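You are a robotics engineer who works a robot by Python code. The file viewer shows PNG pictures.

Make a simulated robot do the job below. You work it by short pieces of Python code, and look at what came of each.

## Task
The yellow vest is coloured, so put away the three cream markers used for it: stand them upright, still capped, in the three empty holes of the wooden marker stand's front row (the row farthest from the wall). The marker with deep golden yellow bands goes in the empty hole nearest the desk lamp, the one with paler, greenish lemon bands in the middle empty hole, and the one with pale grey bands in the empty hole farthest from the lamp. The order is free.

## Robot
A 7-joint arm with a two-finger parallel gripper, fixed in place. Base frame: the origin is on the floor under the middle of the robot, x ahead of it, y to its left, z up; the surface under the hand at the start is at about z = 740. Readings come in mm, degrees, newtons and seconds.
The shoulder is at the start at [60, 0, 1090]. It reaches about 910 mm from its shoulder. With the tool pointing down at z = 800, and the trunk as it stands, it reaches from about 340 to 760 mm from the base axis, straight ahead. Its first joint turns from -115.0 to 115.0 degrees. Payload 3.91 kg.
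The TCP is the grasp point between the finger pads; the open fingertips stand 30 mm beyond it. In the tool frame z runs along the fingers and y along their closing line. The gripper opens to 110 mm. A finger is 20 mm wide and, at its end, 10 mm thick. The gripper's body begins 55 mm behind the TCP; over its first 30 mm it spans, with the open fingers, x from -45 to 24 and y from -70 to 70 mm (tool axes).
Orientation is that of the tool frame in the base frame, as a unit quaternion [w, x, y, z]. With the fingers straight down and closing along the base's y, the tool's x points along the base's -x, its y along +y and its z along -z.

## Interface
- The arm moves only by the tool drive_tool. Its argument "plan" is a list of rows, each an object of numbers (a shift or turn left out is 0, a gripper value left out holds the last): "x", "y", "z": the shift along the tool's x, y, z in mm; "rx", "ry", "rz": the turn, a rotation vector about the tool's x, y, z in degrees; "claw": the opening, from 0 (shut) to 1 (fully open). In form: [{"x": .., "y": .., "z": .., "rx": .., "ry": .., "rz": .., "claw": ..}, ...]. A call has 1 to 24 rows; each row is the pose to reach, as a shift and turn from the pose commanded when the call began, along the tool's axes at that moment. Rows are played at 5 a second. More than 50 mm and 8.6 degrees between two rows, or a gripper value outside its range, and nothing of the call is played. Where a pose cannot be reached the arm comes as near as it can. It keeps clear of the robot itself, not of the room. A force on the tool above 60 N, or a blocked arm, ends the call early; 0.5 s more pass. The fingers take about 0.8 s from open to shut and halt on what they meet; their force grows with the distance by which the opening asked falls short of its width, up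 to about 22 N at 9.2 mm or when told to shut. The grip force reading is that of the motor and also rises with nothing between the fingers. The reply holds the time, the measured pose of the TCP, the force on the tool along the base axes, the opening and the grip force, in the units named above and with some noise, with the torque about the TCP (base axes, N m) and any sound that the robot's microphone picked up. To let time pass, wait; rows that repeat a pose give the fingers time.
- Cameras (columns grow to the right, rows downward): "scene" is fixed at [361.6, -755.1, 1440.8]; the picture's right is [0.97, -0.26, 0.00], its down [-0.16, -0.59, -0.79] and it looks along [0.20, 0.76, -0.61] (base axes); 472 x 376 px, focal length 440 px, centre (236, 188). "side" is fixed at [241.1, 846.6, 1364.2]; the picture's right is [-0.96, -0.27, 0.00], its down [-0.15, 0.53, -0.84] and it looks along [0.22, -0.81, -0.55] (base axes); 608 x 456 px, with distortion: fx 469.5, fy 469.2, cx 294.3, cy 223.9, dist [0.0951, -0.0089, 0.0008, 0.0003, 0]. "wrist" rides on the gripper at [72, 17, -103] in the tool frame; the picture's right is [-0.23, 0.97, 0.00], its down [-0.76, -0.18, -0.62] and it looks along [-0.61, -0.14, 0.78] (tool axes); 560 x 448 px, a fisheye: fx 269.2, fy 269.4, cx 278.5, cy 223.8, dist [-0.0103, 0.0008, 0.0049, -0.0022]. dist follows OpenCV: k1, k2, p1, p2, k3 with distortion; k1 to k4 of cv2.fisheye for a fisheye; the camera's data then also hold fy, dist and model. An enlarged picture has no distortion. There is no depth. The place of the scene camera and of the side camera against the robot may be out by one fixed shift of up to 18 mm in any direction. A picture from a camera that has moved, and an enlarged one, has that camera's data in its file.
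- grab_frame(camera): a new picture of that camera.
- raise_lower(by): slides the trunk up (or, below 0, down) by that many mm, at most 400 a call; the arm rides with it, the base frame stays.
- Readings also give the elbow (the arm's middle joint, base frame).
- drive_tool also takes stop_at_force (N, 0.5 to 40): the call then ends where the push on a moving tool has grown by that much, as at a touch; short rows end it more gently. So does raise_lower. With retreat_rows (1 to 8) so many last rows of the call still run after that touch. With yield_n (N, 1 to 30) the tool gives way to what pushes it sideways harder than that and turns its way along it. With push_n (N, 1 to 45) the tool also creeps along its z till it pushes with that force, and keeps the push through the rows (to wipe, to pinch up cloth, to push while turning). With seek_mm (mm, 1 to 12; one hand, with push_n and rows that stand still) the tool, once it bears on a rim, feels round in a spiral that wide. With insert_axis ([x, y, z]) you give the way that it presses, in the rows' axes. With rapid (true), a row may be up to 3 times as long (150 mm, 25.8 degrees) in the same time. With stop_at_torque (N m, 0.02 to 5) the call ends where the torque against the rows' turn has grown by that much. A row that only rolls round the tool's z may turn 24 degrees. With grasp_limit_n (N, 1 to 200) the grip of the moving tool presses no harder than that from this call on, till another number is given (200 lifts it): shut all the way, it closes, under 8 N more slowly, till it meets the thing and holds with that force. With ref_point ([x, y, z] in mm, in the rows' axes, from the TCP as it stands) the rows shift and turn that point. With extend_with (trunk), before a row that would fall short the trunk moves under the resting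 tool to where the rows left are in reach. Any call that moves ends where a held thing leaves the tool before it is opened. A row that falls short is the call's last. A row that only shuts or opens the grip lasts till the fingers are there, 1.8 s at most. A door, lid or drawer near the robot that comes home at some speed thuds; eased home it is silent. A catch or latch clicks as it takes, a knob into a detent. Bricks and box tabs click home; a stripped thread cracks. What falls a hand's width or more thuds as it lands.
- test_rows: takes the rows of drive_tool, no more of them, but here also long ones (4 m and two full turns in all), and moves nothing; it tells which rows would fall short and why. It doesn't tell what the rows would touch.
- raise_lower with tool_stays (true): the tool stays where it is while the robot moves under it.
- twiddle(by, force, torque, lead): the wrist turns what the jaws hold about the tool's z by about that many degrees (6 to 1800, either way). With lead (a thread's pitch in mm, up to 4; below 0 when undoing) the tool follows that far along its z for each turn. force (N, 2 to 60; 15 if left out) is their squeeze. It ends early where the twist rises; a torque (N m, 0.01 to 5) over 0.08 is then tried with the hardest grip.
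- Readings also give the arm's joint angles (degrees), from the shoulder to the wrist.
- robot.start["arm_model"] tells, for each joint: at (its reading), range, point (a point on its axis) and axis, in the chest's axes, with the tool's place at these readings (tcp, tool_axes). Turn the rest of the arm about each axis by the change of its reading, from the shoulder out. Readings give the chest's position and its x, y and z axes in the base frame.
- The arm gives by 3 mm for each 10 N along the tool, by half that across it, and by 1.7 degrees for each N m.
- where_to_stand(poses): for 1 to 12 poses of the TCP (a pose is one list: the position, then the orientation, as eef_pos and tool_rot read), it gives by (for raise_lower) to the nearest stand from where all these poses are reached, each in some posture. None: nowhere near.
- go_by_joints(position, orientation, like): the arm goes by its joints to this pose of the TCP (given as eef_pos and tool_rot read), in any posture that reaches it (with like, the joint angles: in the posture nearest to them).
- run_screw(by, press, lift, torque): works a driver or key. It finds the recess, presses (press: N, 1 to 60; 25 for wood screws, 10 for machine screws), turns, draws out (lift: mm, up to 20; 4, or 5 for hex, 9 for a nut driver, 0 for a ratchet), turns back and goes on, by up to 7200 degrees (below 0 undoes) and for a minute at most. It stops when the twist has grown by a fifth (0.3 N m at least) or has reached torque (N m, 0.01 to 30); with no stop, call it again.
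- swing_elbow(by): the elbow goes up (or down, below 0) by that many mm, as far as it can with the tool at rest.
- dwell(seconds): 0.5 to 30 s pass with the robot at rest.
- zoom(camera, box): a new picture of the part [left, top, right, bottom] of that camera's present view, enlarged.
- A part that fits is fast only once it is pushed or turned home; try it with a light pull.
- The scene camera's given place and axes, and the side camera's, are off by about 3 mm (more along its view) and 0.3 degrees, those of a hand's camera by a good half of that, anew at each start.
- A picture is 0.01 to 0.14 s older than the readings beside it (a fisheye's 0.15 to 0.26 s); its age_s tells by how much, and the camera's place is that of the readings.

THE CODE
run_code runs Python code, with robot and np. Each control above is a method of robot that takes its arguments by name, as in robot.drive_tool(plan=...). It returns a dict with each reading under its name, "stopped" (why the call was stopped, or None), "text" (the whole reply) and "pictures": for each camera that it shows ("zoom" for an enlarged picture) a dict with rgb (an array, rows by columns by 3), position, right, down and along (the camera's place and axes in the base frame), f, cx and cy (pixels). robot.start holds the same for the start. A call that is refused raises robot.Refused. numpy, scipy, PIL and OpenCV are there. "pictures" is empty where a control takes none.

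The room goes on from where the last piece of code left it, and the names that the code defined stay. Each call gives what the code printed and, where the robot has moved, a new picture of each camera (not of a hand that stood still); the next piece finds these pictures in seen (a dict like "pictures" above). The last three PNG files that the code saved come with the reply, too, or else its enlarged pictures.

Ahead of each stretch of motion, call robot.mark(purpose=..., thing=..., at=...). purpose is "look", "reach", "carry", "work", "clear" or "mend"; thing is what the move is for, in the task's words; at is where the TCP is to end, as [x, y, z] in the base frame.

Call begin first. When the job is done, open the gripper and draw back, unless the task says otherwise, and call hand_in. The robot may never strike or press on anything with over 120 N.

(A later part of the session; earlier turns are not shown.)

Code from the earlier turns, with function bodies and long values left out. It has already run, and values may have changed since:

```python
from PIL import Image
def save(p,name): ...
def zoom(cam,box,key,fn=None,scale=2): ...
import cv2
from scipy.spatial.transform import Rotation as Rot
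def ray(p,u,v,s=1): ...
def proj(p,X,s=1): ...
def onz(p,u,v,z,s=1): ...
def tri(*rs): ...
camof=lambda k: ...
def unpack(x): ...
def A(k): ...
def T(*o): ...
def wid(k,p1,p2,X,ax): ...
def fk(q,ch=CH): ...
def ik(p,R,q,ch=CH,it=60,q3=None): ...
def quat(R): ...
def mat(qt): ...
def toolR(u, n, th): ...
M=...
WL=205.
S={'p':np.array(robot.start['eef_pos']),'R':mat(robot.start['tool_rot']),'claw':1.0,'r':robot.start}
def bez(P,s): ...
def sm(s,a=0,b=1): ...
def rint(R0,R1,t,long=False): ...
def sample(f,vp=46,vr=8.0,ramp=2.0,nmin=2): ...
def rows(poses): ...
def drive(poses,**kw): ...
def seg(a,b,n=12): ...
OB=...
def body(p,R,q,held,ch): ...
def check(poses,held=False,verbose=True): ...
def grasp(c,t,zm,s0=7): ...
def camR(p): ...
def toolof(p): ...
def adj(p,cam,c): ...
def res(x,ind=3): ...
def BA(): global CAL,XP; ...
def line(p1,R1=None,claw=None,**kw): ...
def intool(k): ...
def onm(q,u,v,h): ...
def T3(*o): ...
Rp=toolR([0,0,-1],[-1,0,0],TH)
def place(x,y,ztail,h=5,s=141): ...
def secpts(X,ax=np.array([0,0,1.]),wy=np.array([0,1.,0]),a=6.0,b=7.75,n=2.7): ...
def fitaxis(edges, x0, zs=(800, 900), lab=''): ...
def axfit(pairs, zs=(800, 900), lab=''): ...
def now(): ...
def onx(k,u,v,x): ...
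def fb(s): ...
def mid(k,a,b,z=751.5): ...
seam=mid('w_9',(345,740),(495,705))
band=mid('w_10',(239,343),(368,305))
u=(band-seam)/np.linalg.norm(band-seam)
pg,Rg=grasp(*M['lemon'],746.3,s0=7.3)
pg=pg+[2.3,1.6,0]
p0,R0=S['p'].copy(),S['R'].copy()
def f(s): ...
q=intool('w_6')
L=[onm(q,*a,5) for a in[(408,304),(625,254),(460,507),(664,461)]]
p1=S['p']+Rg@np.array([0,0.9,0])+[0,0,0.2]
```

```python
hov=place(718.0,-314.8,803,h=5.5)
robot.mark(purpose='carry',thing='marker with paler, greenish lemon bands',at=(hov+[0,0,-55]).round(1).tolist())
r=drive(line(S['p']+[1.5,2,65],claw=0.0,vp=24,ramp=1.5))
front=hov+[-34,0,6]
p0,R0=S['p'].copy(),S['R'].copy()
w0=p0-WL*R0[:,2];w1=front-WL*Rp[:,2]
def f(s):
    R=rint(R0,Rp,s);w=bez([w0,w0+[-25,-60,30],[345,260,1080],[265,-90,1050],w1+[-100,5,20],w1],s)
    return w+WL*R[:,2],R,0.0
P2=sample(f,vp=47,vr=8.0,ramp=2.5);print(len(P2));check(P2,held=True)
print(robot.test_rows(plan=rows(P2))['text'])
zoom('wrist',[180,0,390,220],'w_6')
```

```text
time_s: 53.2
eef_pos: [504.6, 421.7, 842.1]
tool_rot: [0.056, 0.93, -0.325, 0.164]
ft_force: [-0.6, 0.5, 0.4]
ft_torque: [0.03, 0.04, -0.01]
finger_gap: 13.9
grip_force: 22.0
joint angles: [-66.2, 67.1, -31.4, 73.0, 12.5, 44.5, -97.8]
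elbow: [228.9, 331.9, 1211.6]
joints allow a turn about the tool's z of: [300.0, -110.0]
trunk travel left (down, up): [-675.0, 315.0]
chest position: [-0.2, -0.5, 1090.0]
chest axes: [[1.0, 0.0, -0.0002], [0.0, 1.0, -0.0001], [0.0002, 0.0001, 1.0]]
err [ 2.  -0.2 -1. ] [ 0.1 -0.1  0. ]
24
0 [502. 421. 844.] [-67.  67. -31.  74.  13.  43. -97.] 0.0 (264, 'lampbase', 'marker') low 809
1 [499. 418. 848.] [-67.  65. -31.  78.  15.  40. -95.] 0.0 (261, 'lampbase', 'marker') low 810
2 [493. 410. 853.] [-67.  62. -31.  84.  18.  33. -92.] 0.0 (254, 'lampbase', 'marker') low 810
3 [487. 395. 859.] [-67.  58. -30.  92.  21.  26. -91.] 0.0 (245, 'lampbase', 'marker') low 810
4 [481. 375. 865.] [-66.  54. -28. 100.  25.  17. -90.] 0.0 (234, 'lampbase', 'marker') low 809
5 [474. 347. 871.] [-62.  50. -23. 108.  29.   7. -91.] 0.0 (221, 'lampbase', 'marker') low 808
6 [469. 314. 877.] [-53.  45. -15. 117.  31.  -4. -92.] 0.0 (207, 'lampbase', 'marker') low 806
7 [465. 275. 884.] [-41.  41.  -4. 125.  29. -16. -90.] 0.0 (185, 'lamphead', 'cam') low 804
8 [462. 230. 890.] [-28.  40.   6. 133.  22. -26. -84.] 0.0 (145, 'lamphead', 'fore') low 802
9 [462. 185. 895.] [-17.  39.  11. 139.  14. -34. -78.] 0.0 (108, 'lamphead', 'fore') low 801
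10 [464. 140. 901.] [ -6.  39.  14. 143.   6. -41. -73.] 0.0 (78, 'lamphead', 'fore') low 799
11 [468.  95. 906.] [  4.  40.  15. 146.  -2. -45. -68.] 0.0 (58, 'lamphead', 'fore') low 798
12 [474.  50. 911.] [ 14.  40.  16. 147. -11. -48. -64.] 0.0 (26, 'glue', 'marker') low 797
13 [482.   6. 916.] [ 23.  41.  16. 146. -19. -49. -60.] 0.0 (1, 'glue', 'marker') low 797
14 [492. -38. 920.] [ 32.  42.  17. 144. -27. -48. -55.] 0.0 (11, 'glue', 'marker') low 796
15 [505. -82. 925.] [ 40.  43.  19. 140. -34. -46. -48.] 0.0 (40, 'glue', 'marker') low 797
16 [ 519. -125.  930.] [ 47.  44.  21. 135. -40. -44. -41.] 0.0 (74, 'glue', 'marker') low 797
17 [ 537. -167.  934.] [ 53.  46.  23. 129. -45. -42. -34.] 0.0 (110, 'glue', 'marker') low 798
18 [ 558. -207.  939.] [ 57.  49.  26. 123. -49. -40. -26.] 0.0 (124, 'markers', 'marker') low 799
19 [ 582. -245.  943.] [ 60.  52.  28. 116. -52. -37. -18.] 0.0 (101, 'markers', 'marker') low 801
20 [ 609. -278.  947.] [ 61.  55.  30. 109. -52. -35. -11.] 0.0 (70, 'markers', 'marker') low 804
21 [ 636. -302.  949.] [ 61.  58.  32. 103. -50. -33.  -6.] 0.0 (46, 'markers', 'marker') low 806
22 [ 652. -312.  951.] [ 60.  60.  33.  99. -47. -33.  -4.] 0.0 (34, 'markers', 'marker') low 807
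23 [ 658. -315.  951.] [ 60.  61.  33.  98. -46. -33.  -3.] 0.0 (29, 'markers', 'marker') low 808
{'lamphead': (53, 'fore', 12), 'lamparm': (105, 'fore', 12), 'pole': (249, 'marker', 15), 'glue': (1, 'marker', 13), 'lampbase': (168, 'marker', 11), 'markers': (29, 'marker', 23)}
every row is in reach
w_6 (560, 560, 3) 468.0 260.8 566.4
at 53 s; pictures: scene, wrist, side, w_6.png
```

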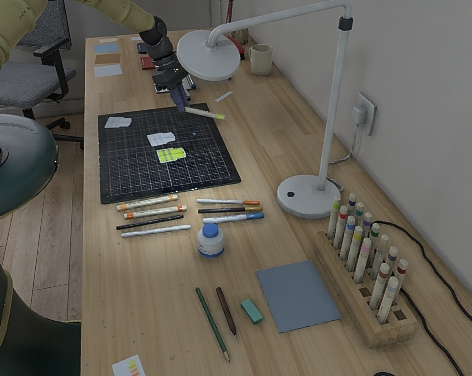

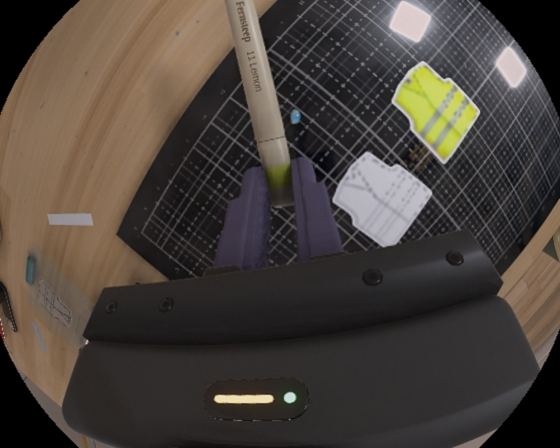

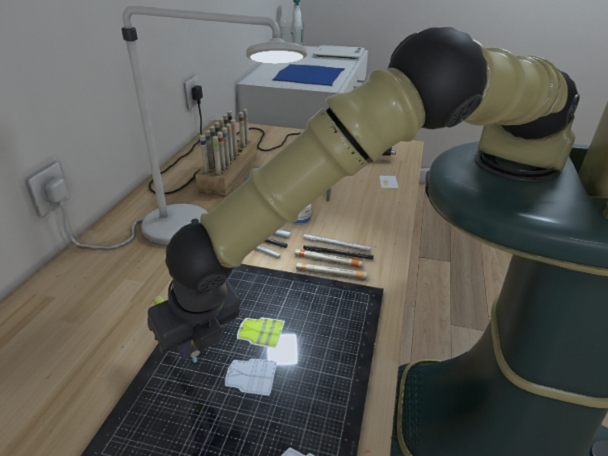

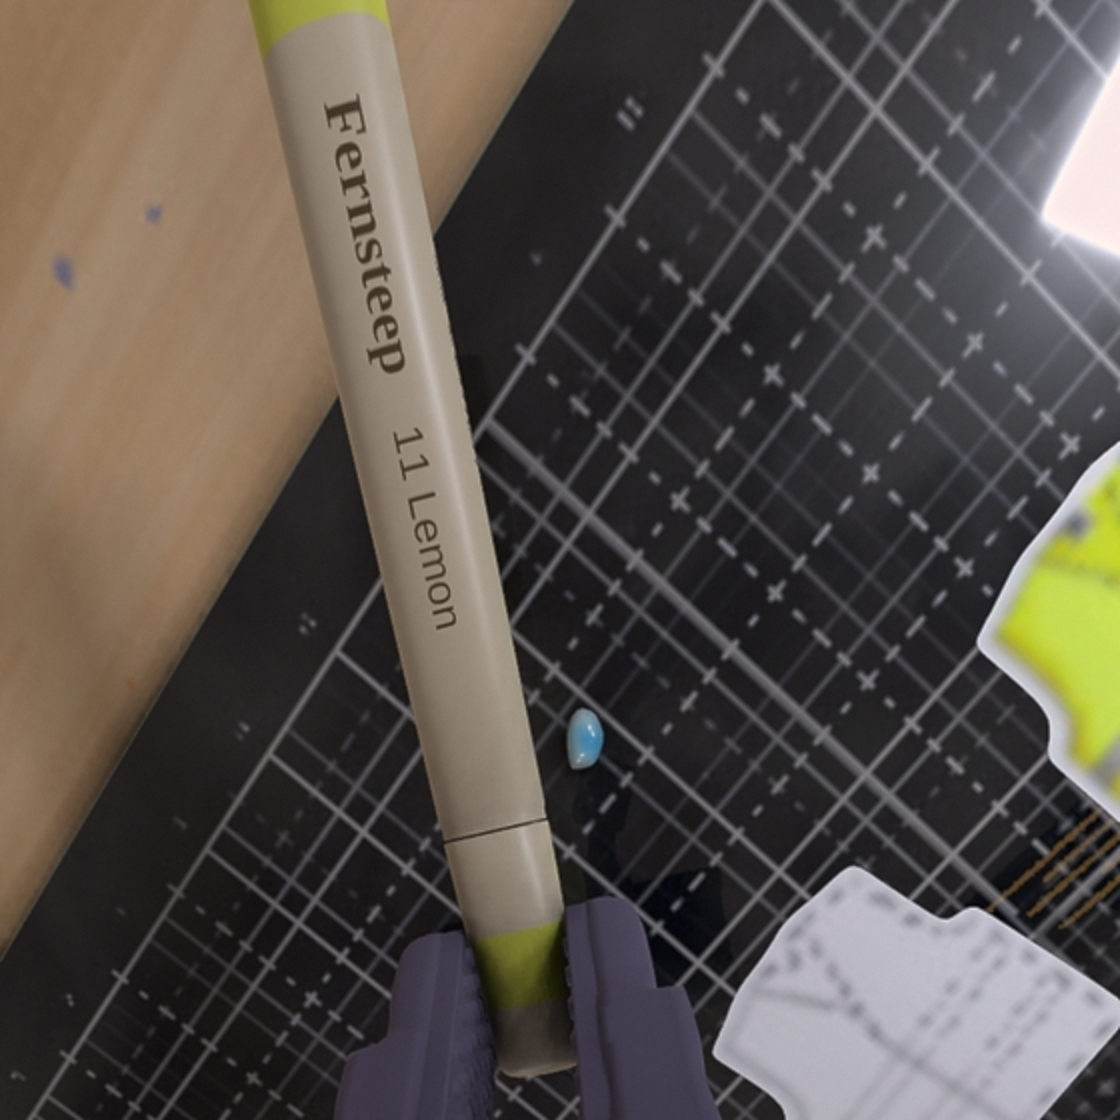

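```python
def score(poses):
    q=np.array(S['r']['joint angles']);ch=np.array(S['r']['chest position']);best={};j4=0;em=0
    for P in poses:
        q,e=ik(P[0],P[1],q,ch,it=15);j4=max(j4,q[3]);em=max(em,e);B=body(P[0],P[1],q,True,ch)
        X=np.array([b[0] for b in B]);rr=np.array([b[1] for b in B])
        for k in('lamphead','glue','markers'):
            O,r_=OB[k];d=(np.linalg.norm(X[:,None]-O[None],axis=2).min(1)-rr-r_).min();best[k]=min(best.get(k,1e9),round(d))
    return best,round(j4,1),round(em,1),q[2].round()
def mk(x2,z2,x3,z3,g):
    def f(s):
        R=rint(R0,Rp,s**g);w=bez([w0,w0+[-25,-60,40],[x2,260,z2],[x3,-90,z3],w1+[-100,5,25],w1],s)
        return w+WL*R[:,2],R,0.0
    return f
out=[]
for a in[(345,1130,285,1090,1),(360,1130,290,1090,1),(360,1150,300,1110,1),(360,1150,280,1110,1),(370,1120,280,1080,1.15),(360,1130,285,1100,1.2),(360,1170,280,1120,1.15)]:
    P=sample(mk(*a),vp=47,vr=8.2,ramp=2.2);print(a,len(P),score(P))
```

```text
(345, 1130, 285, 1090, 1) 23 ({'lamphead': 28, 'glue': 24, 'markers': 29}, np.float64(145.8), np.float64(0.0), np.float64(38.0))
(360, 1130, 290, 1090, 1) 23 ({'lamphead': 26, 'glue': 27, 'markers': 29}, np.float64(144.8), np.float64(0.0), np.float64(41.0))
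(360, 1150, 300, 1110, 1) 23 ({'lamphead': 14, 'glue': 38, 'markers': 29}, np.float64(144.2), np.float64(0.0), np.float64(43.0))
(360, 1150, 280, 1110, 1) 23 ({'lamphead': 16, 'glue': 33, 'markers': 29}, np.float64(145.5), np.float64(0.0), np.float64(41.0))
(370, 1120, 280, 1080, 1.15) 22 ({'lamphead': 37, 'glue': 18, 'markers': 29}, np.float64(145.0), np.float64(0.0), np.float64(46.0))
(360, 1130, 285, 1100, 1.2) 22 ({'lamphead': 29, 'glue': 22, 'markers': 29}, np.float64(145.3), np.float64(0.0), np.float64(47.0))
(360, 1170, 280, 1120, 1.15) 22 ({'lamphead': 14, 'glue': 38, 'markers': 29}, np.float64(145.4), np.float64(0.0), np.float64(48.0))
at 53 s; pictures: none, as the robot has not moved
```

```python
def mk(x2,z2,x3,z3,g,phi,psi):
    def f(s):
        b=np.sin(np.pi*s)**2
        R=Rot.from_rotvec(np.radians([0,-psi*b,phi*b])).as_matrix()@rint(R0,Rp,s**g);w=bez([w0,w0+[-25,-60,30],[x2,260,z2],[x3,-90,z3],w1+[-100,5,25],w1],s)
        return w+WL*R[:,2],R,0.0
    return f
for a in[(345,1080,285,1050,1,0,10),(345,1060,285,1030,1,0,15),(345,1080,285,1050,1,15,0),(345,1080,285,1050,1,15,8),(345,1060,285,1030,1,20,12),(340,1060,280,1040,1,25,10),(340,1070,280,1040,1,10,12)]:
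    P=sample(mk(*a),vp=47,vr=8.2,ramp=2.2);print(a,len(P),score(P))
```

```text
(345, 1080, 285, 1050, 1, 0, 10) 23 ({'lamphead': 30, 'glue': 52, 'markers': 29}, np.float64(145.6), np.float64(0.0), np.float64(12.0))
(345, 1060, 285, 1030, 1, 0, 15) 24 ({'lamphead': 31, 'glue': 68, 'markers': 29}, np.float64(145.2), np.float64(0.0), np.float64(3.0))
(345, 1080, 285, 1050, 1, 15, 0) 23 ({'lamphead': 47, 'glue': 16, 'markers': 29}, np.float64(145.5), np.float64(0.0), np.float64(51.0))
(345, 1080, 285, 1050, 1, 15, 8) 23 ({'lamphead': 35, 'glue': 46, 'markers': 29}, np.float64(145.6), np.float64(0.0), np.float64(31.0))
(345, 1060, 285, 1030, 1, 20, 12) 23 ({'lamphead': 38, 'glue': 57, 'markers': 29}, np.float64(145.2), np.float64(0.0), np.float64(25.0))
(340, 1060, 280, 1040, 1, 25, 10) 23 ({'lamphead': 39, 'glue': 47, 'markers': 29}, np.float64(146.0), np.float64(0.0), np.float64(34.0))
(340, 1070, 280, 1040, 1, 10, 12) 23 ({'lamphead': 34, 'glue': 58, 'markers': 29}, np.float64(146.1), np.float64(0.0), np.float64(15.0))
at 53 s; pictures: none, as the robot has not moved
```

```python
P2=sample(mk(345,1060,285,1030,1,20,12),vp=46,vr=8.1,ramp=2.4);print(len(P2));check(P2,held=True)
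t=robot.test_rows(plan=rows(P2))['text'];print(t)
if t.startswith('every row'):
    r=drive(P2)
```

```text
24
0 [502. 421. 844.] [-67.  67. -31.  74.  13.  43. -97.] 0.0 (264, 'lampbase', 'marker') low 809
1 [499. 418. 848.] [-67.  65. -31.  78.  15.  39. -95.] 0.0 (261, 'lampbase', 'marker') low 810
2 [497. 410. 854.] [-67.  61. -31.  85.  18.  31. -93.] 0.0 (254, 'lampbase', 'marker') low 811
3 [495. 395. 861.] [-66.  57. -29.  94.  21.  20. -93.] 0.0 (244, 'lampbase', 'marker') low 813
4 [492. 374. 869.] [-62.  52. -24. 103.  24.   7. -96.] 0.0 (230, 'lampbase', 'marker') low 816
5 [489. 346. 878.] [-53.  47. -13. 113.  24.  -8. -98.] 0.0 (214, 'lampbase', 'marker') low 819
6 [485. 311. 888.] [-39.  44.  -0. 122.  18. -23. -96.] 0.0 (192, 'lamphead', 'fore') low 822
7 [480. 270. 898.] [-26.  42.   9. 131.   9. -35. -91.] 0.0 (143, 'lamphead', 'fore') low 825
8 [478. 226. 907.] [-15.  42.  13. 137.  -1. -43. -85.] 0.0 (100, 'lamphead', 'fore') low 826
9 [477. 182. 915.] [ -5.  42.  15. 142. -11. -50. -81.] 0.0 (67, 'lamphead', 'fore') low 826
10 [479. 138. 922.] [  5.  42.  16. 145. -20. -53. -76.] 0.0 (47, 'lamphead', 'fore') low 826
11 [483.  94. 928.] [ 14.  42.  16. 145. -28. -55. -71.] 0.0 (44, 'lamphead', 'fore') low 824
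12 [489.  50. 933.] [ 23.  43.  16. 145. -36. -55. -65.] 0.0 (45, 'lamphead', 'body') low 822
13 [498.   7. 937.] [ 31.  43.  17. 142. -43. -54. -58.] 0.0 (37, 'lamphead', 'body') low 820
14 [509. -36. 940.] [ 37.  44.  17. 139. -48. -53. -50.] 0.0 (48, 'lamphead', 'body') low 818
15 [521. -79. 943.] [ 43.  45.  18. 135. -53. -51. -42.] 0.0 (70, 'glue', 'marker') low 815
16 [ 536. -121.  945.] [ 47.  46.  18. 131. -56. -49. -33.] 0.0 (94, 'glue', 'marker') low 813
17 [ 552. -163.  946.] [ 50.  47.  19. 126. -57. -48. -25.] 0.0 (114, 'lamphead', 'body') low 811
18 [ 570. -203.  948.] [ 53.  49.  20. 120. -58. -46. -17.] 0.0 (106, 'markers', 'marker') low 809
19 [ 590. -241.  949.] [ 54.  51.  21. 114. -57. -43. -10.] 0.0 (90, 'markers', 'marker') low 808
20 [ 612. -275.  950.] [ 55.  53.  22. 108. -55. -41.  -3.] 0.0 (66, 'markers', 'marker') low 807
21 [ 636. -300.  951.] [ 55.  56.  23. 103. -52. -39.   2.] 0.0 (45, 'markers', 'marker') low 807
22 [ 652. -312.  951.] [ 54.  57.  24.  99. -49. -38.   4.] 0.0 (34, 'markers', 'marker') low 807
23 [ 658. -315.  951.] [ 54.  58.  24.  98. -48. -38.   5.] 0.0 (29, 'markers', 'marker') low 808
{'lamphead': (37, 'body', 13), 'lamparm': (96, 'fore', 11), 'pole': (204, 'marker', 11), 'glue': (57, 'marker', 14), 'lampbase': (131, 'marker', 11), 'markers': (29, 'marker', 23)}
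every row is in reach
time_s: 58.4
eef_pos: [657.4, -314.1, 949.9]
tool_rot: [0.576, 0.0, 0.818, -0.002]
ft_force: [-0.1, 0.5, 1.1]
ft_torque: [0.0, 0.03, 0.0]
finger_gap: 13.9
grip_force: 22.5
joint angles: [49.6, 56.7, 17.2, 98.5, -48.6, -41.8, 9.3]
elbow: [289.4, -254.5, 1274.9]
joints allow a turn about the tool's z of: [330.0, -280.0]
trunk travel left (down, up): [-675.0, 315.0]
chest position: [-0.3, 0.0, 1091.7]
chest axes: [[1.0, 0.0, -0.0001], [0.0, 1.0, 0.0], [0.0001, 0.0, 1.0]]
err [-0.5  0.7 -1. ] [-0.2 -0.3 -0.1]
at 58 s; pictures: scene, wrist, side
```

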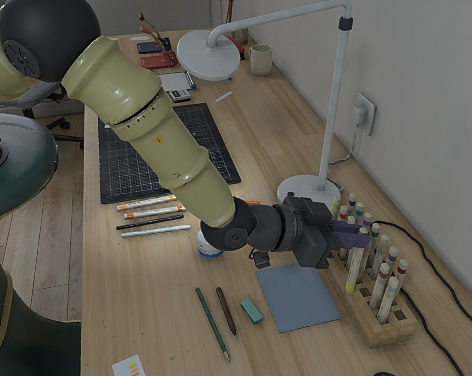

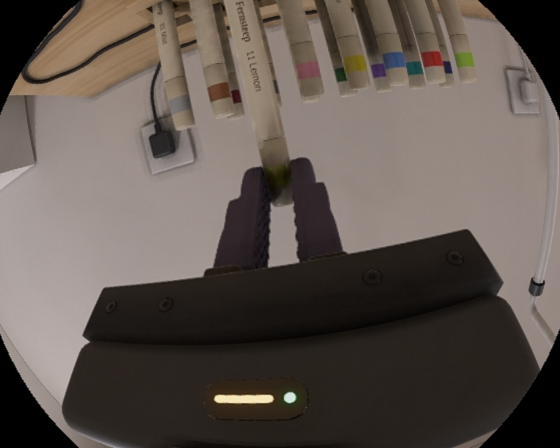

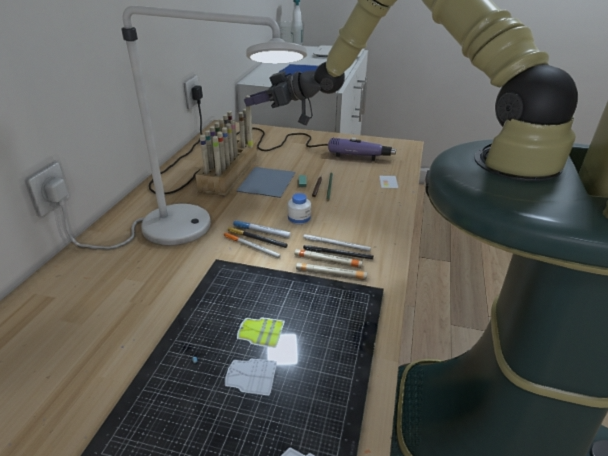

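```python
zoom('scene',[335,235,400,305],'sc_4');zoom('side',[220,100,270,160],'si_4');zoom('wrist',[170,0,370,200],'w_7');print(now()[0],S['p'])
```

```text
sc_4 (376, 472, 3) 2363.5 -470.3 -252.5
si_4 (454, 608, 3) 3583.6 678.8 940.5
w_7 (560, 560, 3) 501.7 305.8 604.3
[ 655.5 -315.9  949.8] [ 657.9 -314.8  950.9]
at 58 s; pictures: sc_4.png, si_4.png, w_7.png
```

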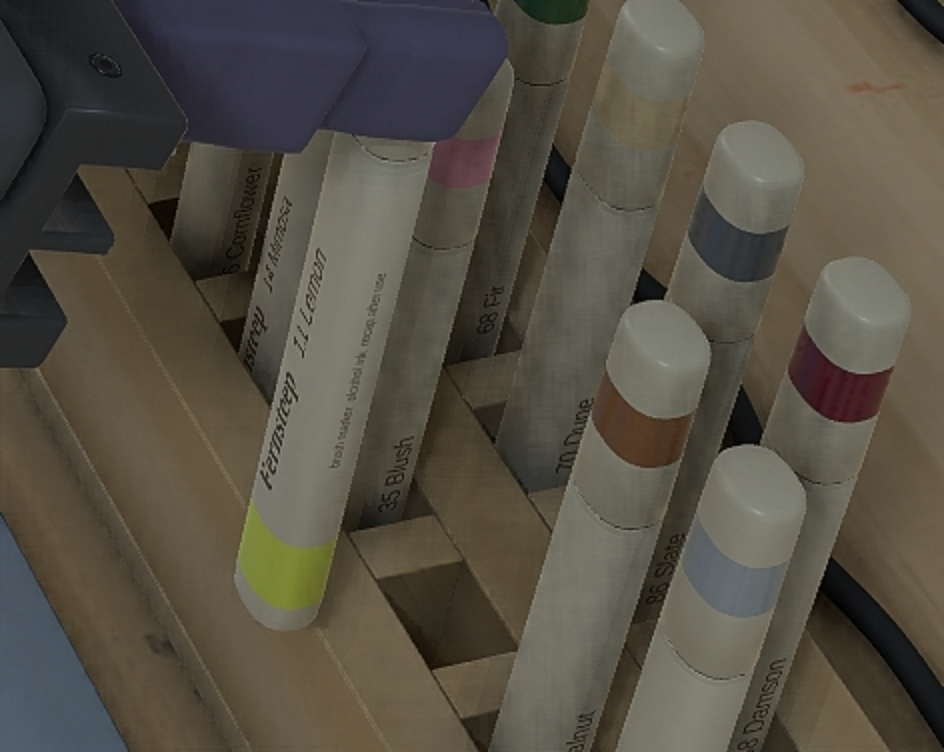

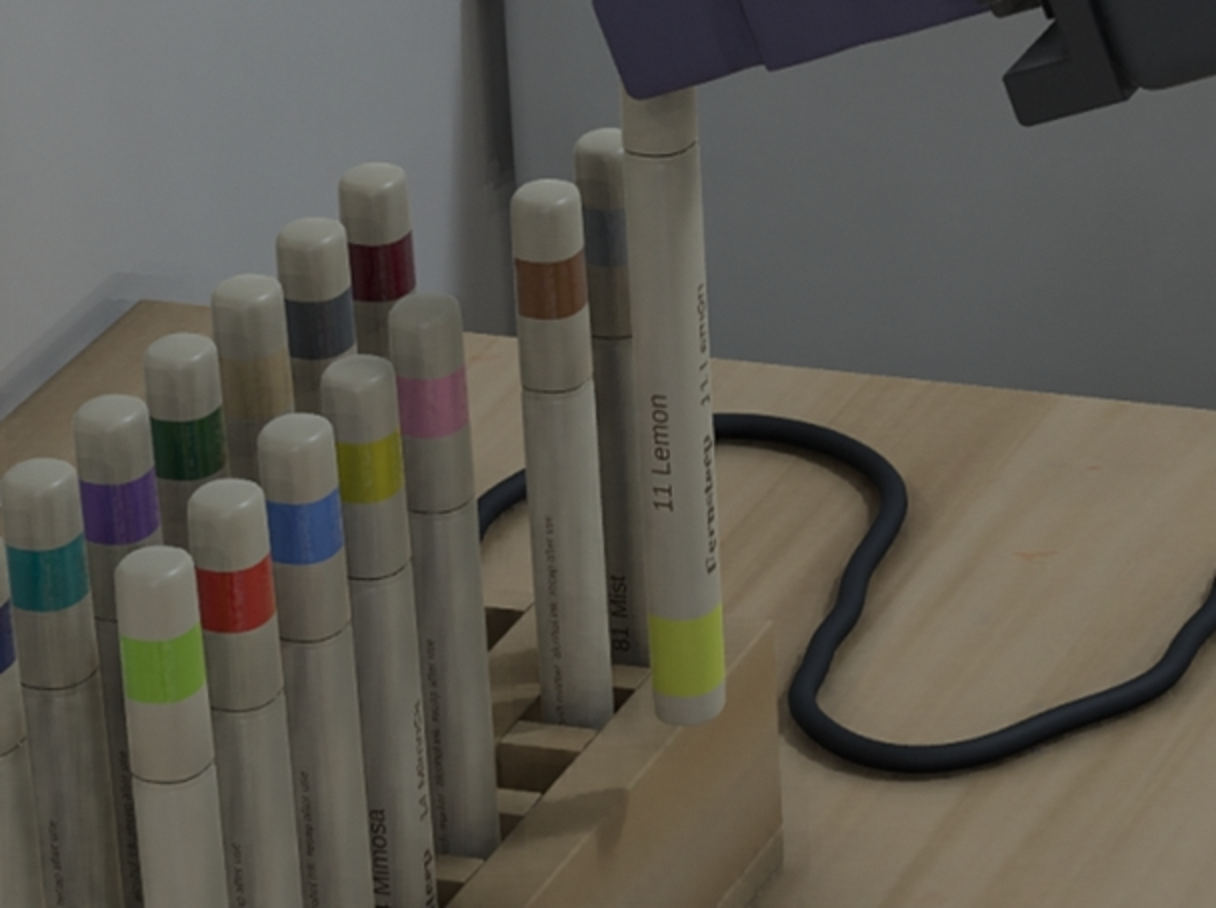

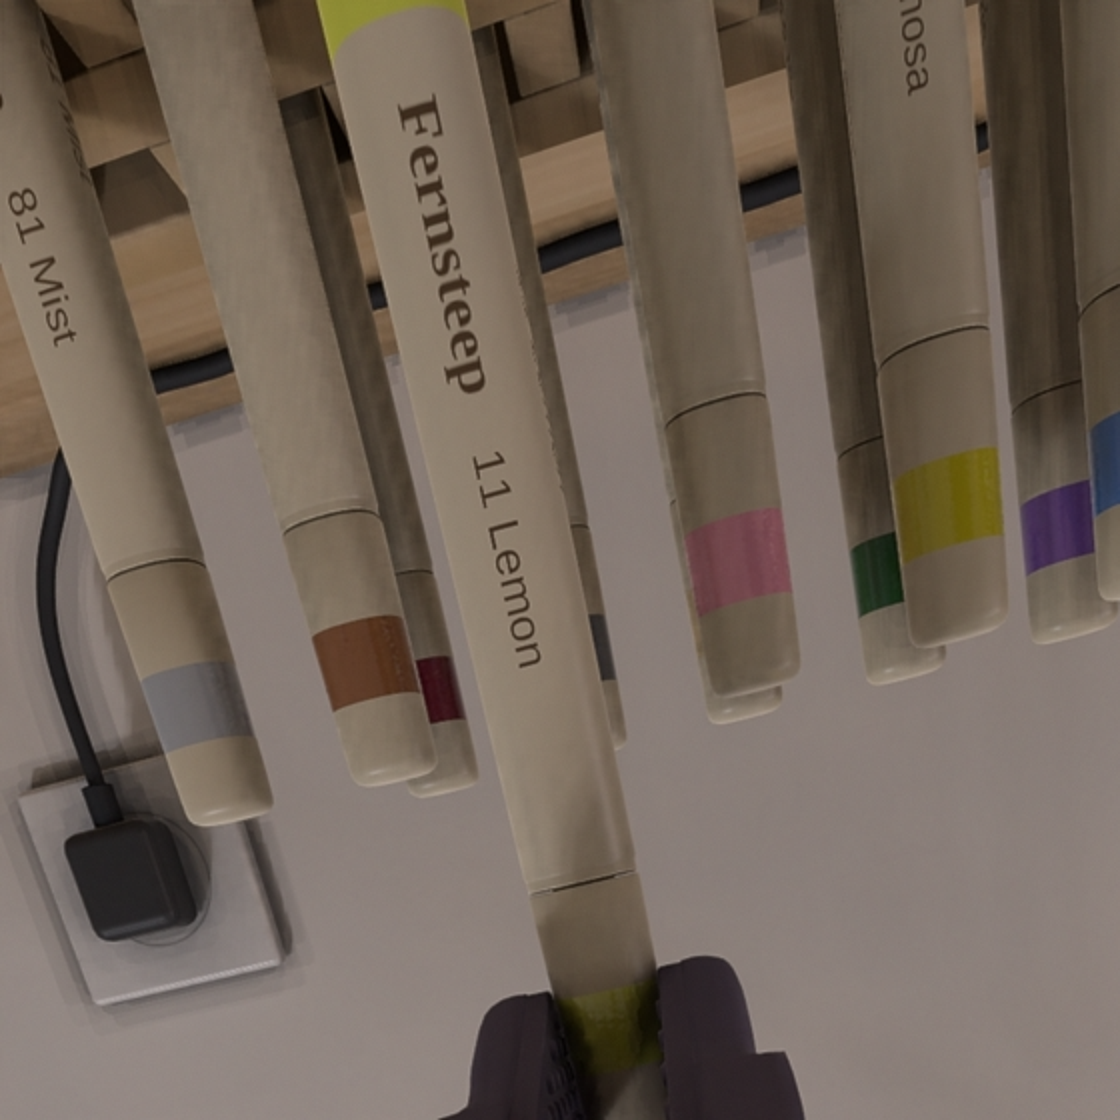

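```python
e_sc=[('sc_4',237,565),('sc_4',330,150),('sc_4',320,605),('sc_4',430,160)]
e_si=[('si_4',653,685),('si_4',624,150),('si_4',724,678),('si_4',698,143)]
x=fitaxis(e_sc+e_si,(684,-315),lab='lemon fixed')
hole=np.mean([onz(A('sc_4'),u,v,790.2,2) for u,v in[(378,579),(465,561),(516,648),(431,668)]],0);print('hole',hole)
tail=T(('si_4',689,711),('sc_4',276,602));print(tail)
d=hole[:2]-x[:2];print(d)
assert 30<d[0]<39 and abs(d[1])<4
p0=S['p'].copy();p1=p0+[d[0],d[1],794-tail[0][2]];print(p1)
r=drive(sample(lambda s:(bez([p0,[p1[0]-6,p1[1],p0[2]],[p1[0],p1[1],p0[2]-3],p1],s),Rp,0.0),vp=9,ramp=2))
```

```text
lemon fixed z (800, 900) [684.16, -315.92, 683.65, -315.69, 5.94, 7.66] [-0.1  0.1 -0.1  0.1  0.  -0.   0.  -0. ]
hole [ 719.1 -315.3  790.2]
(array([ 684.3, -316.3,  805.7]), array([0.2, 0.2]))
[35.   0.6]
[ 692.9 -314.2  939.2]
time_s: 60.3
eef_pos: [693.8, -313.4, 937.8]
tool_rot: [0.576, -0.002, 0.818, -0.001]
ft_force: [-0.7, -0.3, -0.9]
ft_torque: [0.0, -0.01, 0.03]
finger_gap: 13.9
grip_force: 21.8
joint angles: [46.7, 60.6, 17.6, 91.1, -48.6, -38.5, 10.9]
elbow: [312.5, -253.1, 1252.2]
joints allow a turn about the tool's z of: [330.0, -280.0]
trunk travel left (down, up): [-675.0, 315.0]
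chest position: [-0.2, -0.1, 1091.7]
chest axes: [[1.0, 0.0, -0.0002], [0.0, 1.0, 0.0001], [0.0002, -0.0001, 1.0]]
err [ 0.9  0.8 -1.4] [-0.2 -0.3  0.1]
at 60 s; pictures: scene, wrist, side
```

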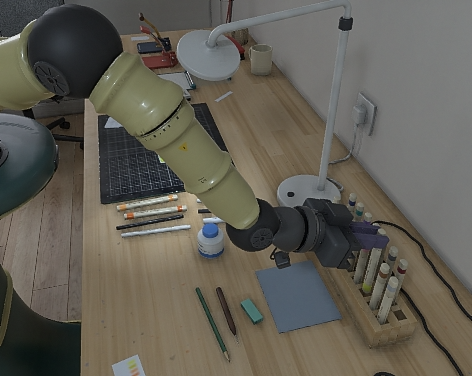

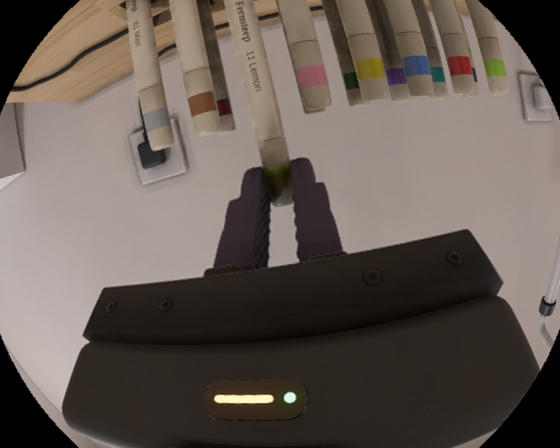

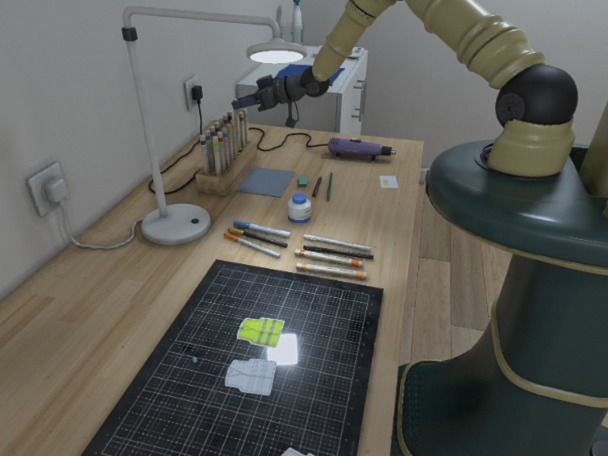

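```python
zoom('scene',[345,250,395,305],'sc_4');zoom('side',[220,100,270,160],'si_4');zoom('wrist',[170,0,370,200],'w_7');print(now()[0],S['p'])
```

```text
sc_4 (376, 472, 3) 3008.1 -680.1 -423.9
si_4 (454, 608, 3) 3583.6 678.8 940.5
w_7 (560, 560, 3) 501.7 305.8 604.3
[ 691.9 -313.9  938.4] [ 692.9 -314.2  939.2]
at 60 s; pictures: sc_4.png, si_4.png, w_7.png
```

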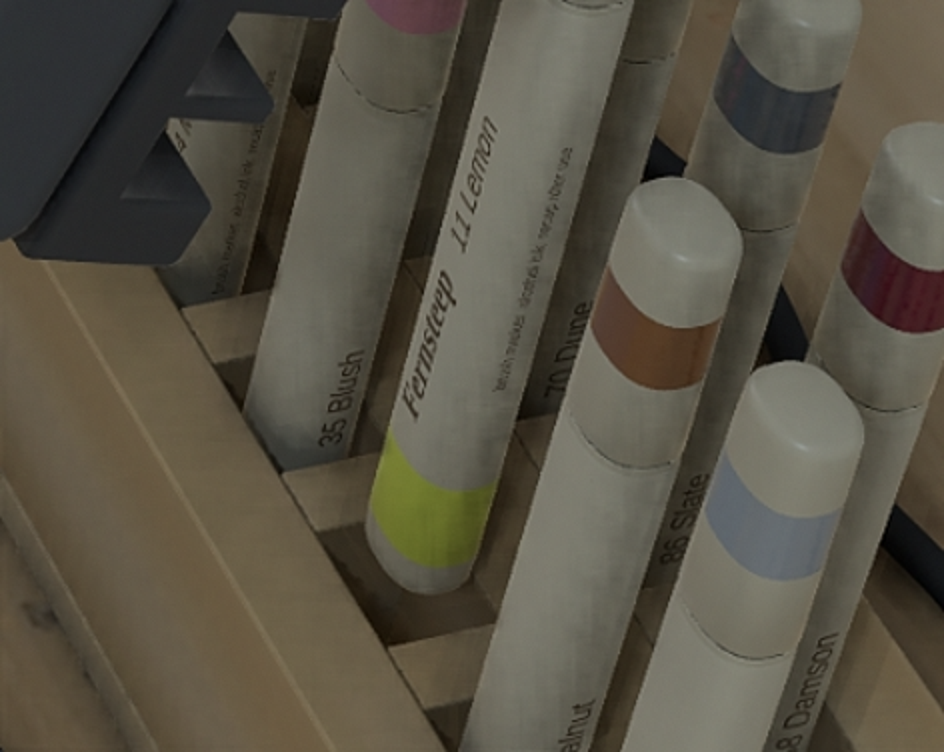

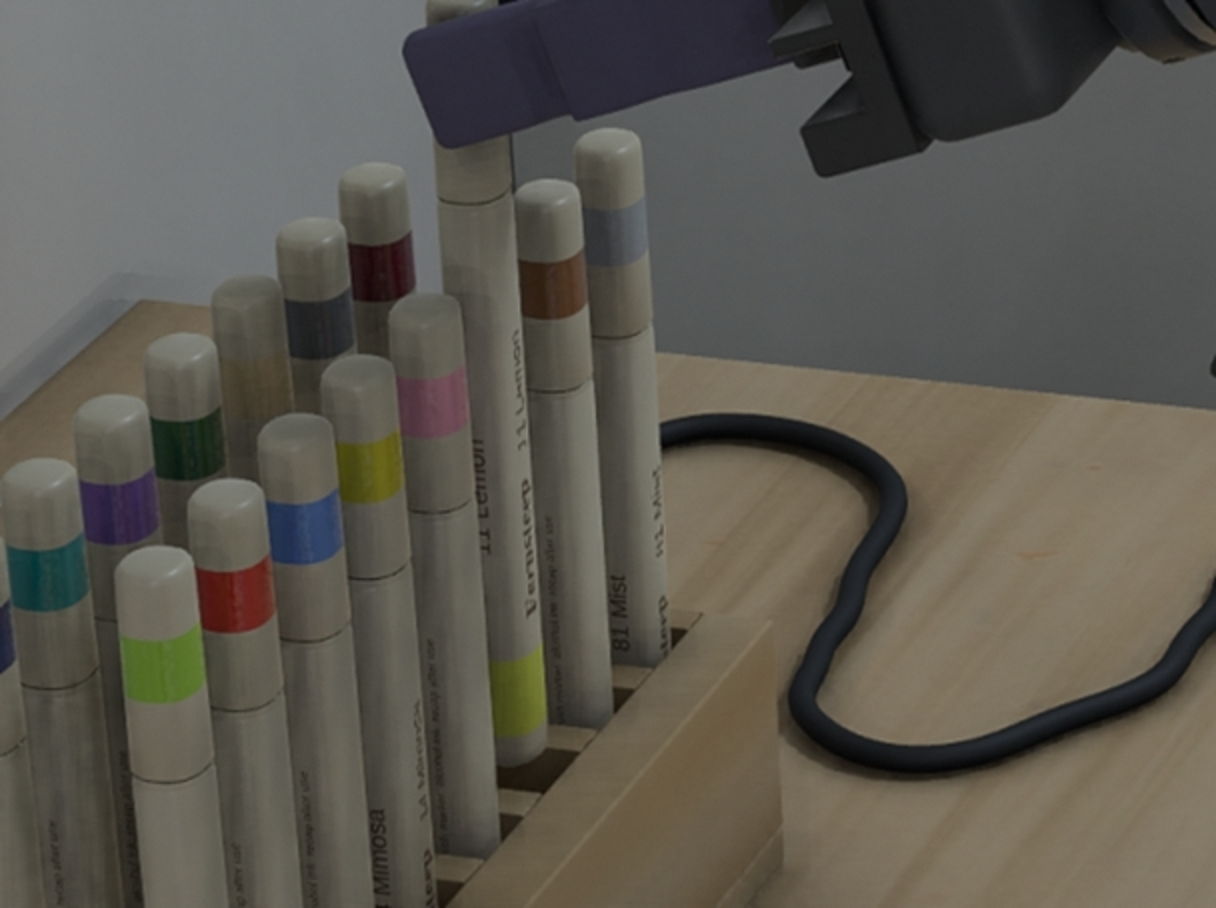

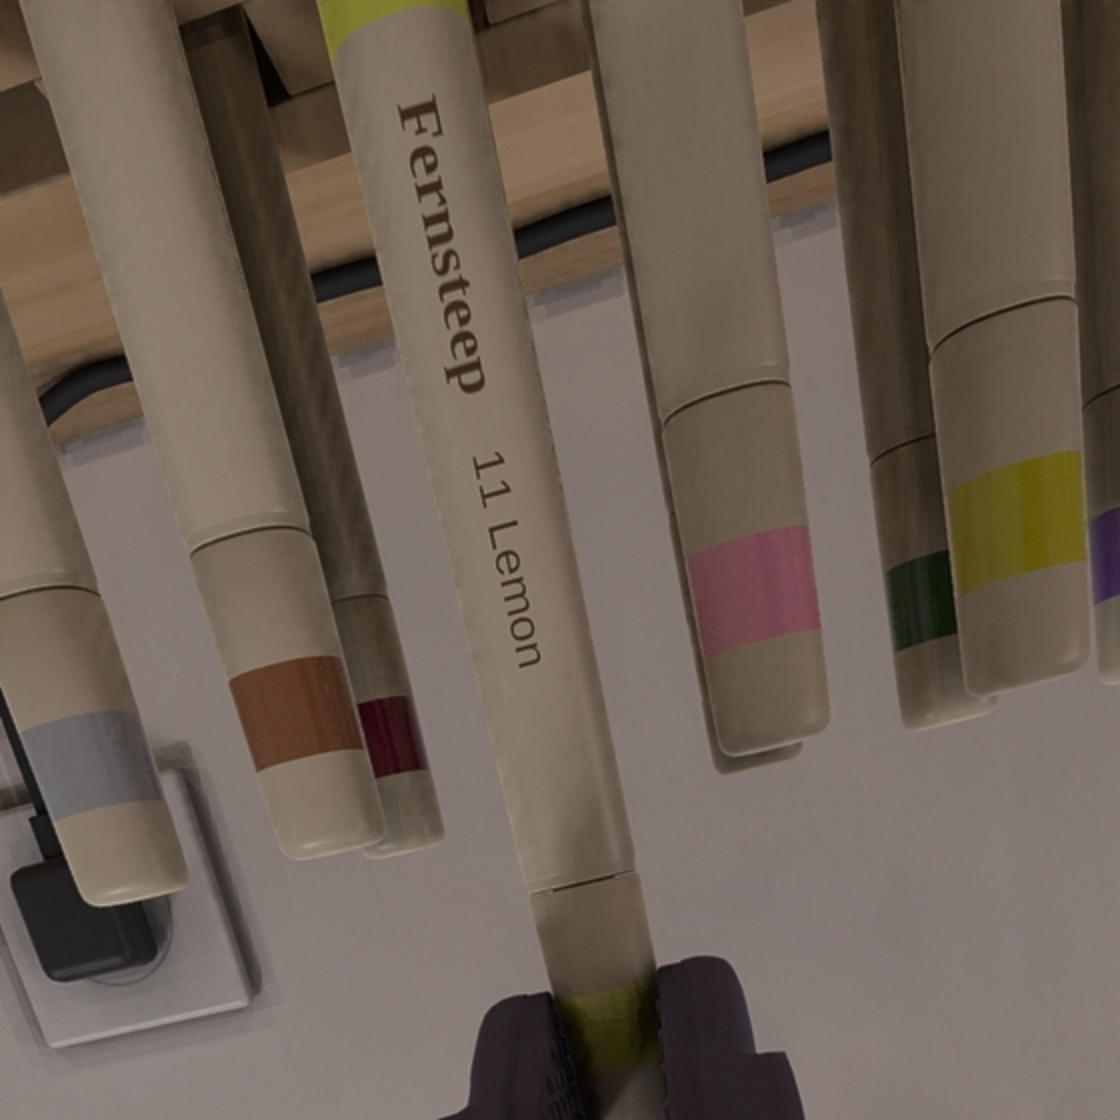

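```python
e_sc=[('sc_4',367,515),('sc_4',498,5),('sc_4',474,563),('sc_4',630,10)]
e_si=[('si_4',439,198),('si_4',513,192),('si_4',546,720),('si_4',543,650)]
e_w=[('w_7',334,62),('w_7',532,893),('w_7',470,14),('w_7',638,871)]
x=fitaxis(e_sc+e_si,(718,-315),lab='lemon fixed');x2=fitaxis(e_si+e_w,(718,-315),lab='s+w')
for nm,(a,b) in {'brown':((191,555),(311,535)),'pink':((664,427),(791,385)),'lem':((532,893),(638,871))}.items(): print(nm,(onx('w_7',*a,718.5)+onx('w_7',*b,718.5))/2)
print(hole)
```

```text
lemon fixed z (800, 900) [719.96, -314.97, 719.39, -314.62, 5.94, 7.77] [-0.1  0.1 -0.1  0.1 -0.  -0.  -0.1  0.1]
s+w z (800, 900) [719.48, -313.9, 719.05, -313.75, 5.93, 7.66] [-0.  -0.  -0.1  0.1  0.2 -0.2  0.2 -0.2]
brown [ 718.5 -346.5  857.3]
pink [ 718.5 -285.1  857.4]
lem [ 718.5 -313.7  906.3]
[ 719.1 -315.3  790.2]
at 60 s; pictures: none, as the robot has not moved
```

```python
p0=S['p'].copy();dxy=np.array([-0.4,-1.0,0])
Ps=[(p0+dxy+[0,0,-z],Rp,0.0) for z in [1.5,5,10,15,20,25,30,35,40,43.5,46,48,49.5,51]]
r=drive(Ps,stop_at_force=3)
if r['stopped']: S['p']=np.r_[(p0+dxy)[:2],r['eef_pos'][2]];S['R']=Rp
```

```text
time_s: 63.9
eef_pos: [693.7, -313.4, 890.0]
tool_rot: [0.576, -0.001, 0.817, -0.001]
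ft_force: [-0.1, 0.4, 1.5]
ft_torque: [0.0, -0.03, 0.01]
finger_gap: 13.9
grip_force: 22.5
joint angles: [46.0, 66.4, 16.4, 88.4, -47.7, -41.3, 8.3]
elbow: [324.4, -259.1, 1213.7]
joints allow a turn about the tool's z of: [320.0, -270.0]
trunk travel left (down, up): [-676.0, 314.0]
chest position: [-0.3, 0.0, 1091.7]
chest axes: [[1.0, 0.0, -0.0001], [0.0, 1.0, 0.0], [0.0001, 0.0, 1.0]]
stopped in row 14: the force on the tool changed by as much as was asked; the commanded pose now lies on the row's line, as far along as the tool got
err [1.2 1.8 1.8] [-0.2 -0.4  0. ]
at 64 s; pictures: scene, wrist, side
```

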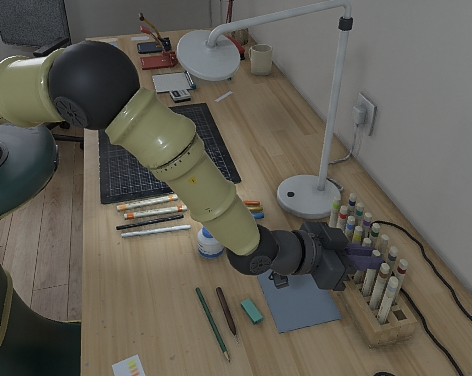

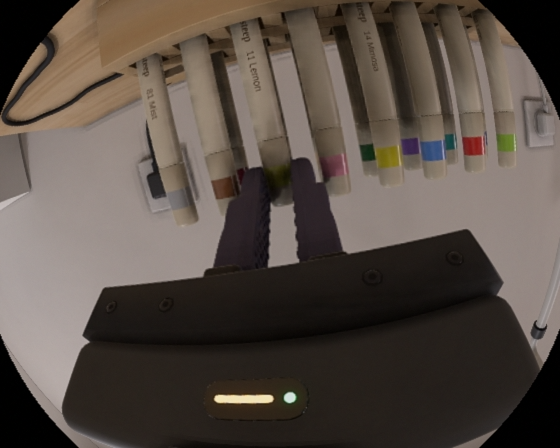

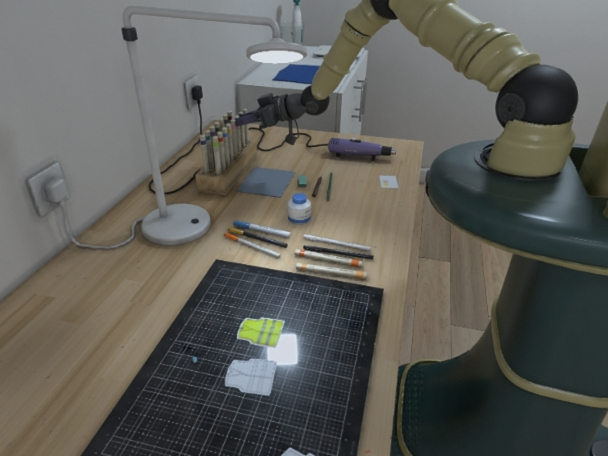

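```python
zoom('scene',[340,240,400,305],'sc_4');zoom('wrist',[190,70,370,250],'w_7');print(now()[0],S['p'])
```

```text
sc_4 (376, 472, 3) 2545.4 -539.1 -300.8
w_7 (560, 560, 3) 707.5 274.7 483.3
[ 691.7 -316.3  892.6] [ 692.5 -315.2  890. ]
at 64 s; pictures: sc_4.png, w_7.png
```

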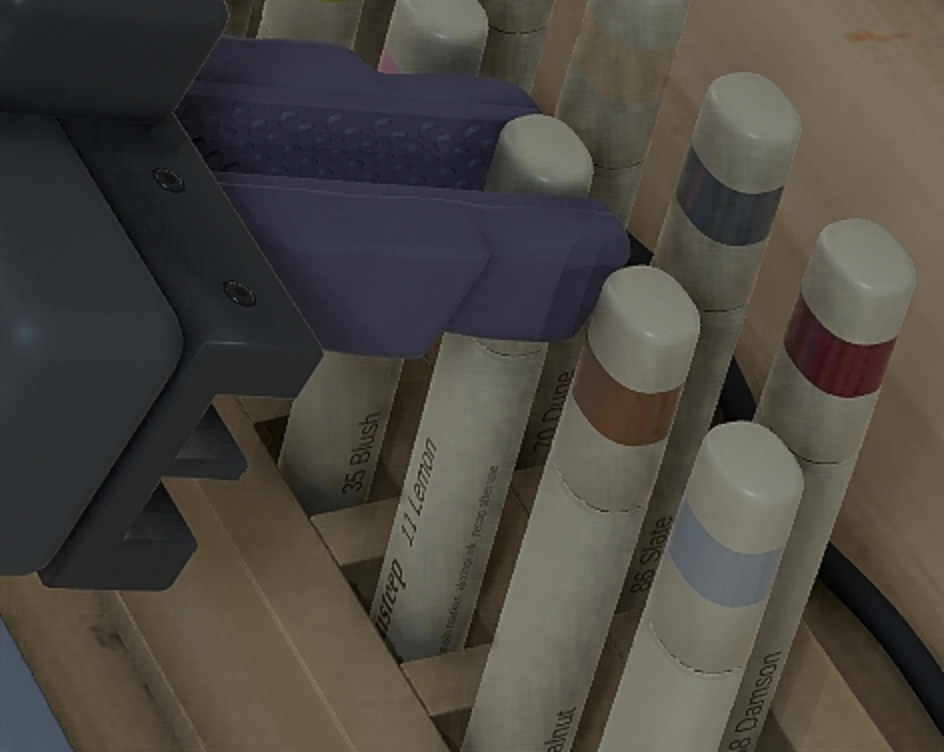

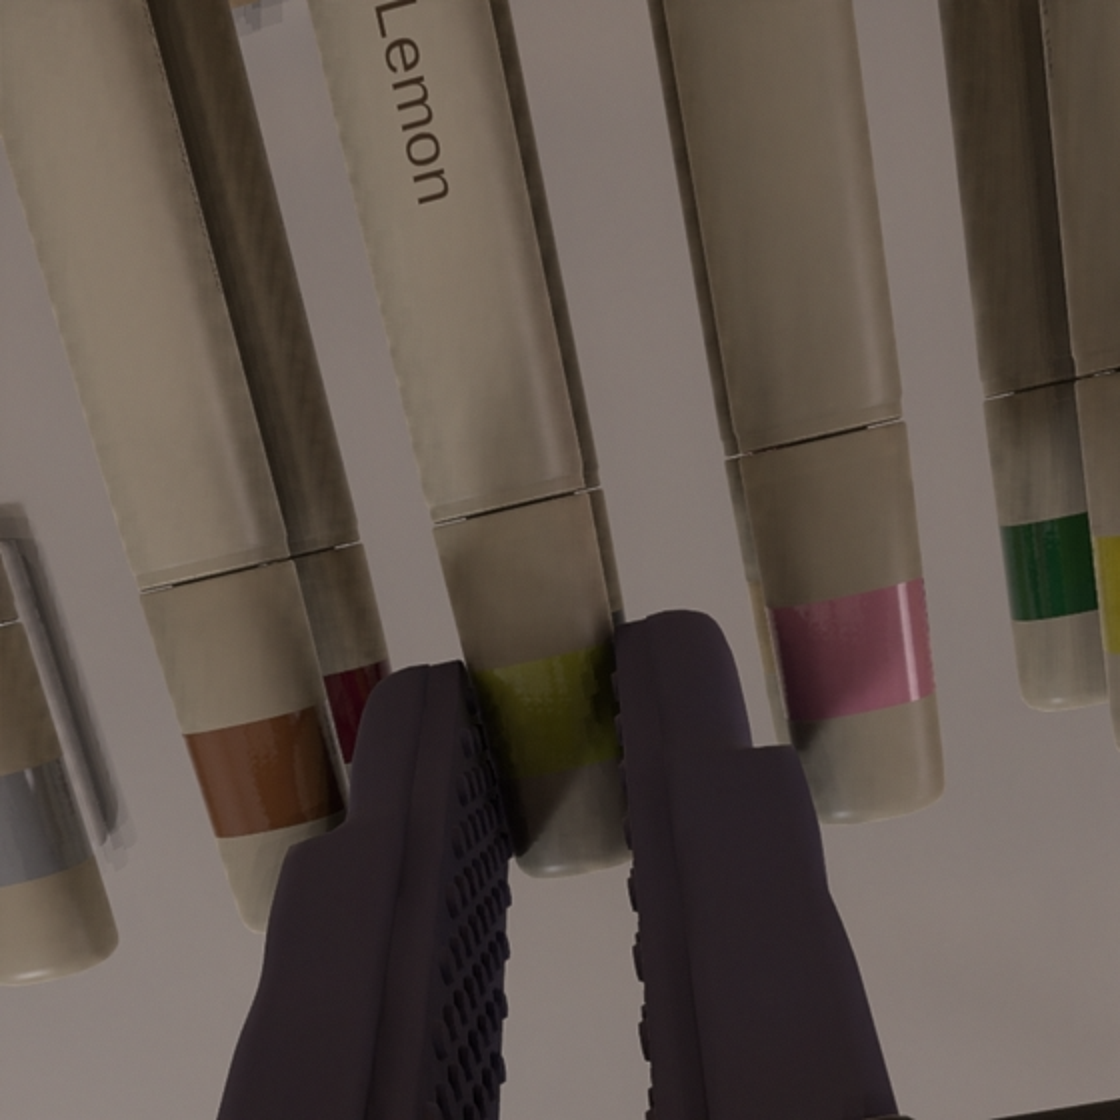

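```python
p0=S['p'].copy();back=p0+[-135,5,65]
def fb(s):
    p=bez([p0,p0+[-55,0,14],p0+[-100,0,38],back],s)
    return p,Rp,(19.3+(110-19.3)*sm(p0[0]-p[0],45,130))/110
Pb=sample(fb,vp=28,ramp=2.2);check(Pb,verbose=False)
robot.mark(purpose='clear',thing='marker with paler, greenish lemon bands',at=back.round(1).tolist())
r=drive([(p0,Rp,19.3/110)]+Pb)
```

```text
{'lamphead': (186, 'fore', 0), 'lamparm': (229, 'fore', 0), 'pole': (288, 'body', 0), 'glue': (169, 'cam', 2), 'lampbase': (265, 'body', 0), 'markers': (13, 'finger', 0)}
time_s: 66.1
eef_pos: [557.7, -311.6, 955.7]
tool_rot: [0.573, 0.002, 0.819, 0.001]
ft_force: [0.0, 0.7, 0.3]
ft_torque: [0.0, -0.04, -0.02]
finger_gap: 109.8
grip_force: 0.0
joint angles: [56.4, 50.2, 14.3, 115.9, -50.8, -52.0, 4.9]
elbow: [247.3, -263.6, 1313.4]
joints allow a turn about the tool's z of: [320.0, -270.0]
trunk travel left (down, up): [-676.0, 314.0]
chest position: [-0.2, -0.1, 1091.7]
chest axes: [[1.0, 0.0, -0.0002], [0.0, 1.0, 0.0001], [0.0002, -0.0001, 1.0]]
err [ 0.2 -1.4  0.7] [ 0.2  0.  -0.1]
at 66 s; pictures: scene, wrist, side
```

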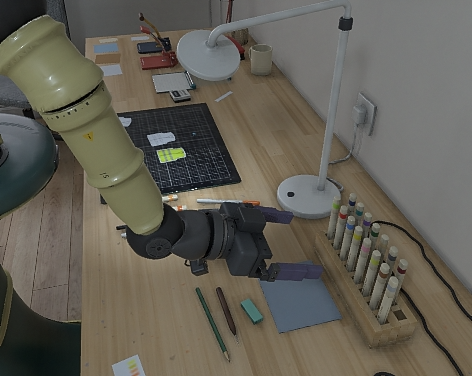

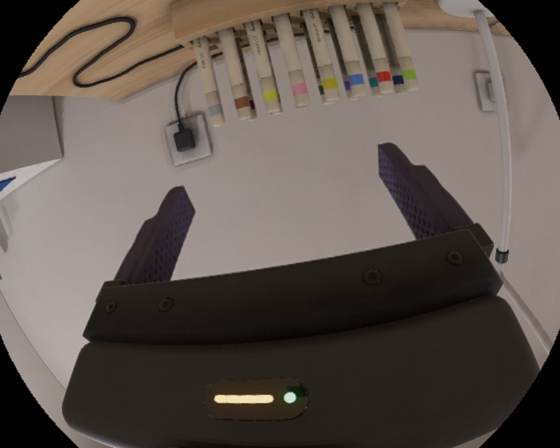

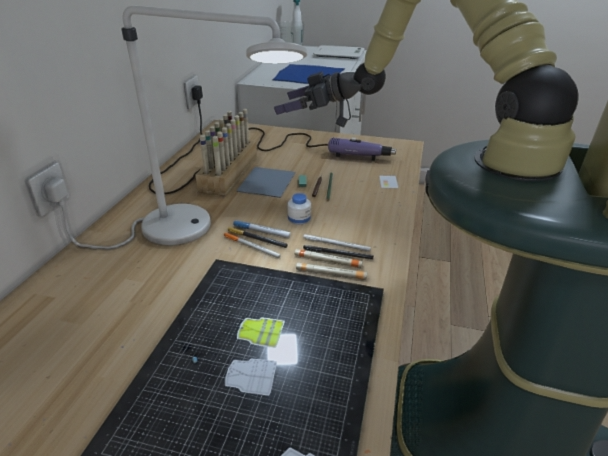

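```python
zoom('scene',[305,185,430,350],'sc_end');zoom('side',[190,100,275,200],'si_end')
ims=[]
for c in('scene','side'):
    a=np.asarray(robot.start['pictures'][c]['rgb']).astype(int);b=np.asarray(robot.grab_frame(camera=c)['pictures'][c]['rgb']).astype(int)
    ims.append(np.clip(cv2.GaussianBlur(abs(a-b).astype(np.float32),(3,3),0)*4,0,255).astype(np.uint8))
Hh=max(i.shape[0] for i in ims);Image.fromarray(np.hstack([np.pad(i,((0,Hh-i.shape[0]),(0,0),(0,0))) for i in ims])).save('diff.png')
```

```text
sc_end (376, 472, 3) 1002.7 -63.7 6.8
si_end (454, 608, 3) 2145.5 585.1 563.0
at 66 s; pictures: sc_end.png, si_end.png, diff.png
```

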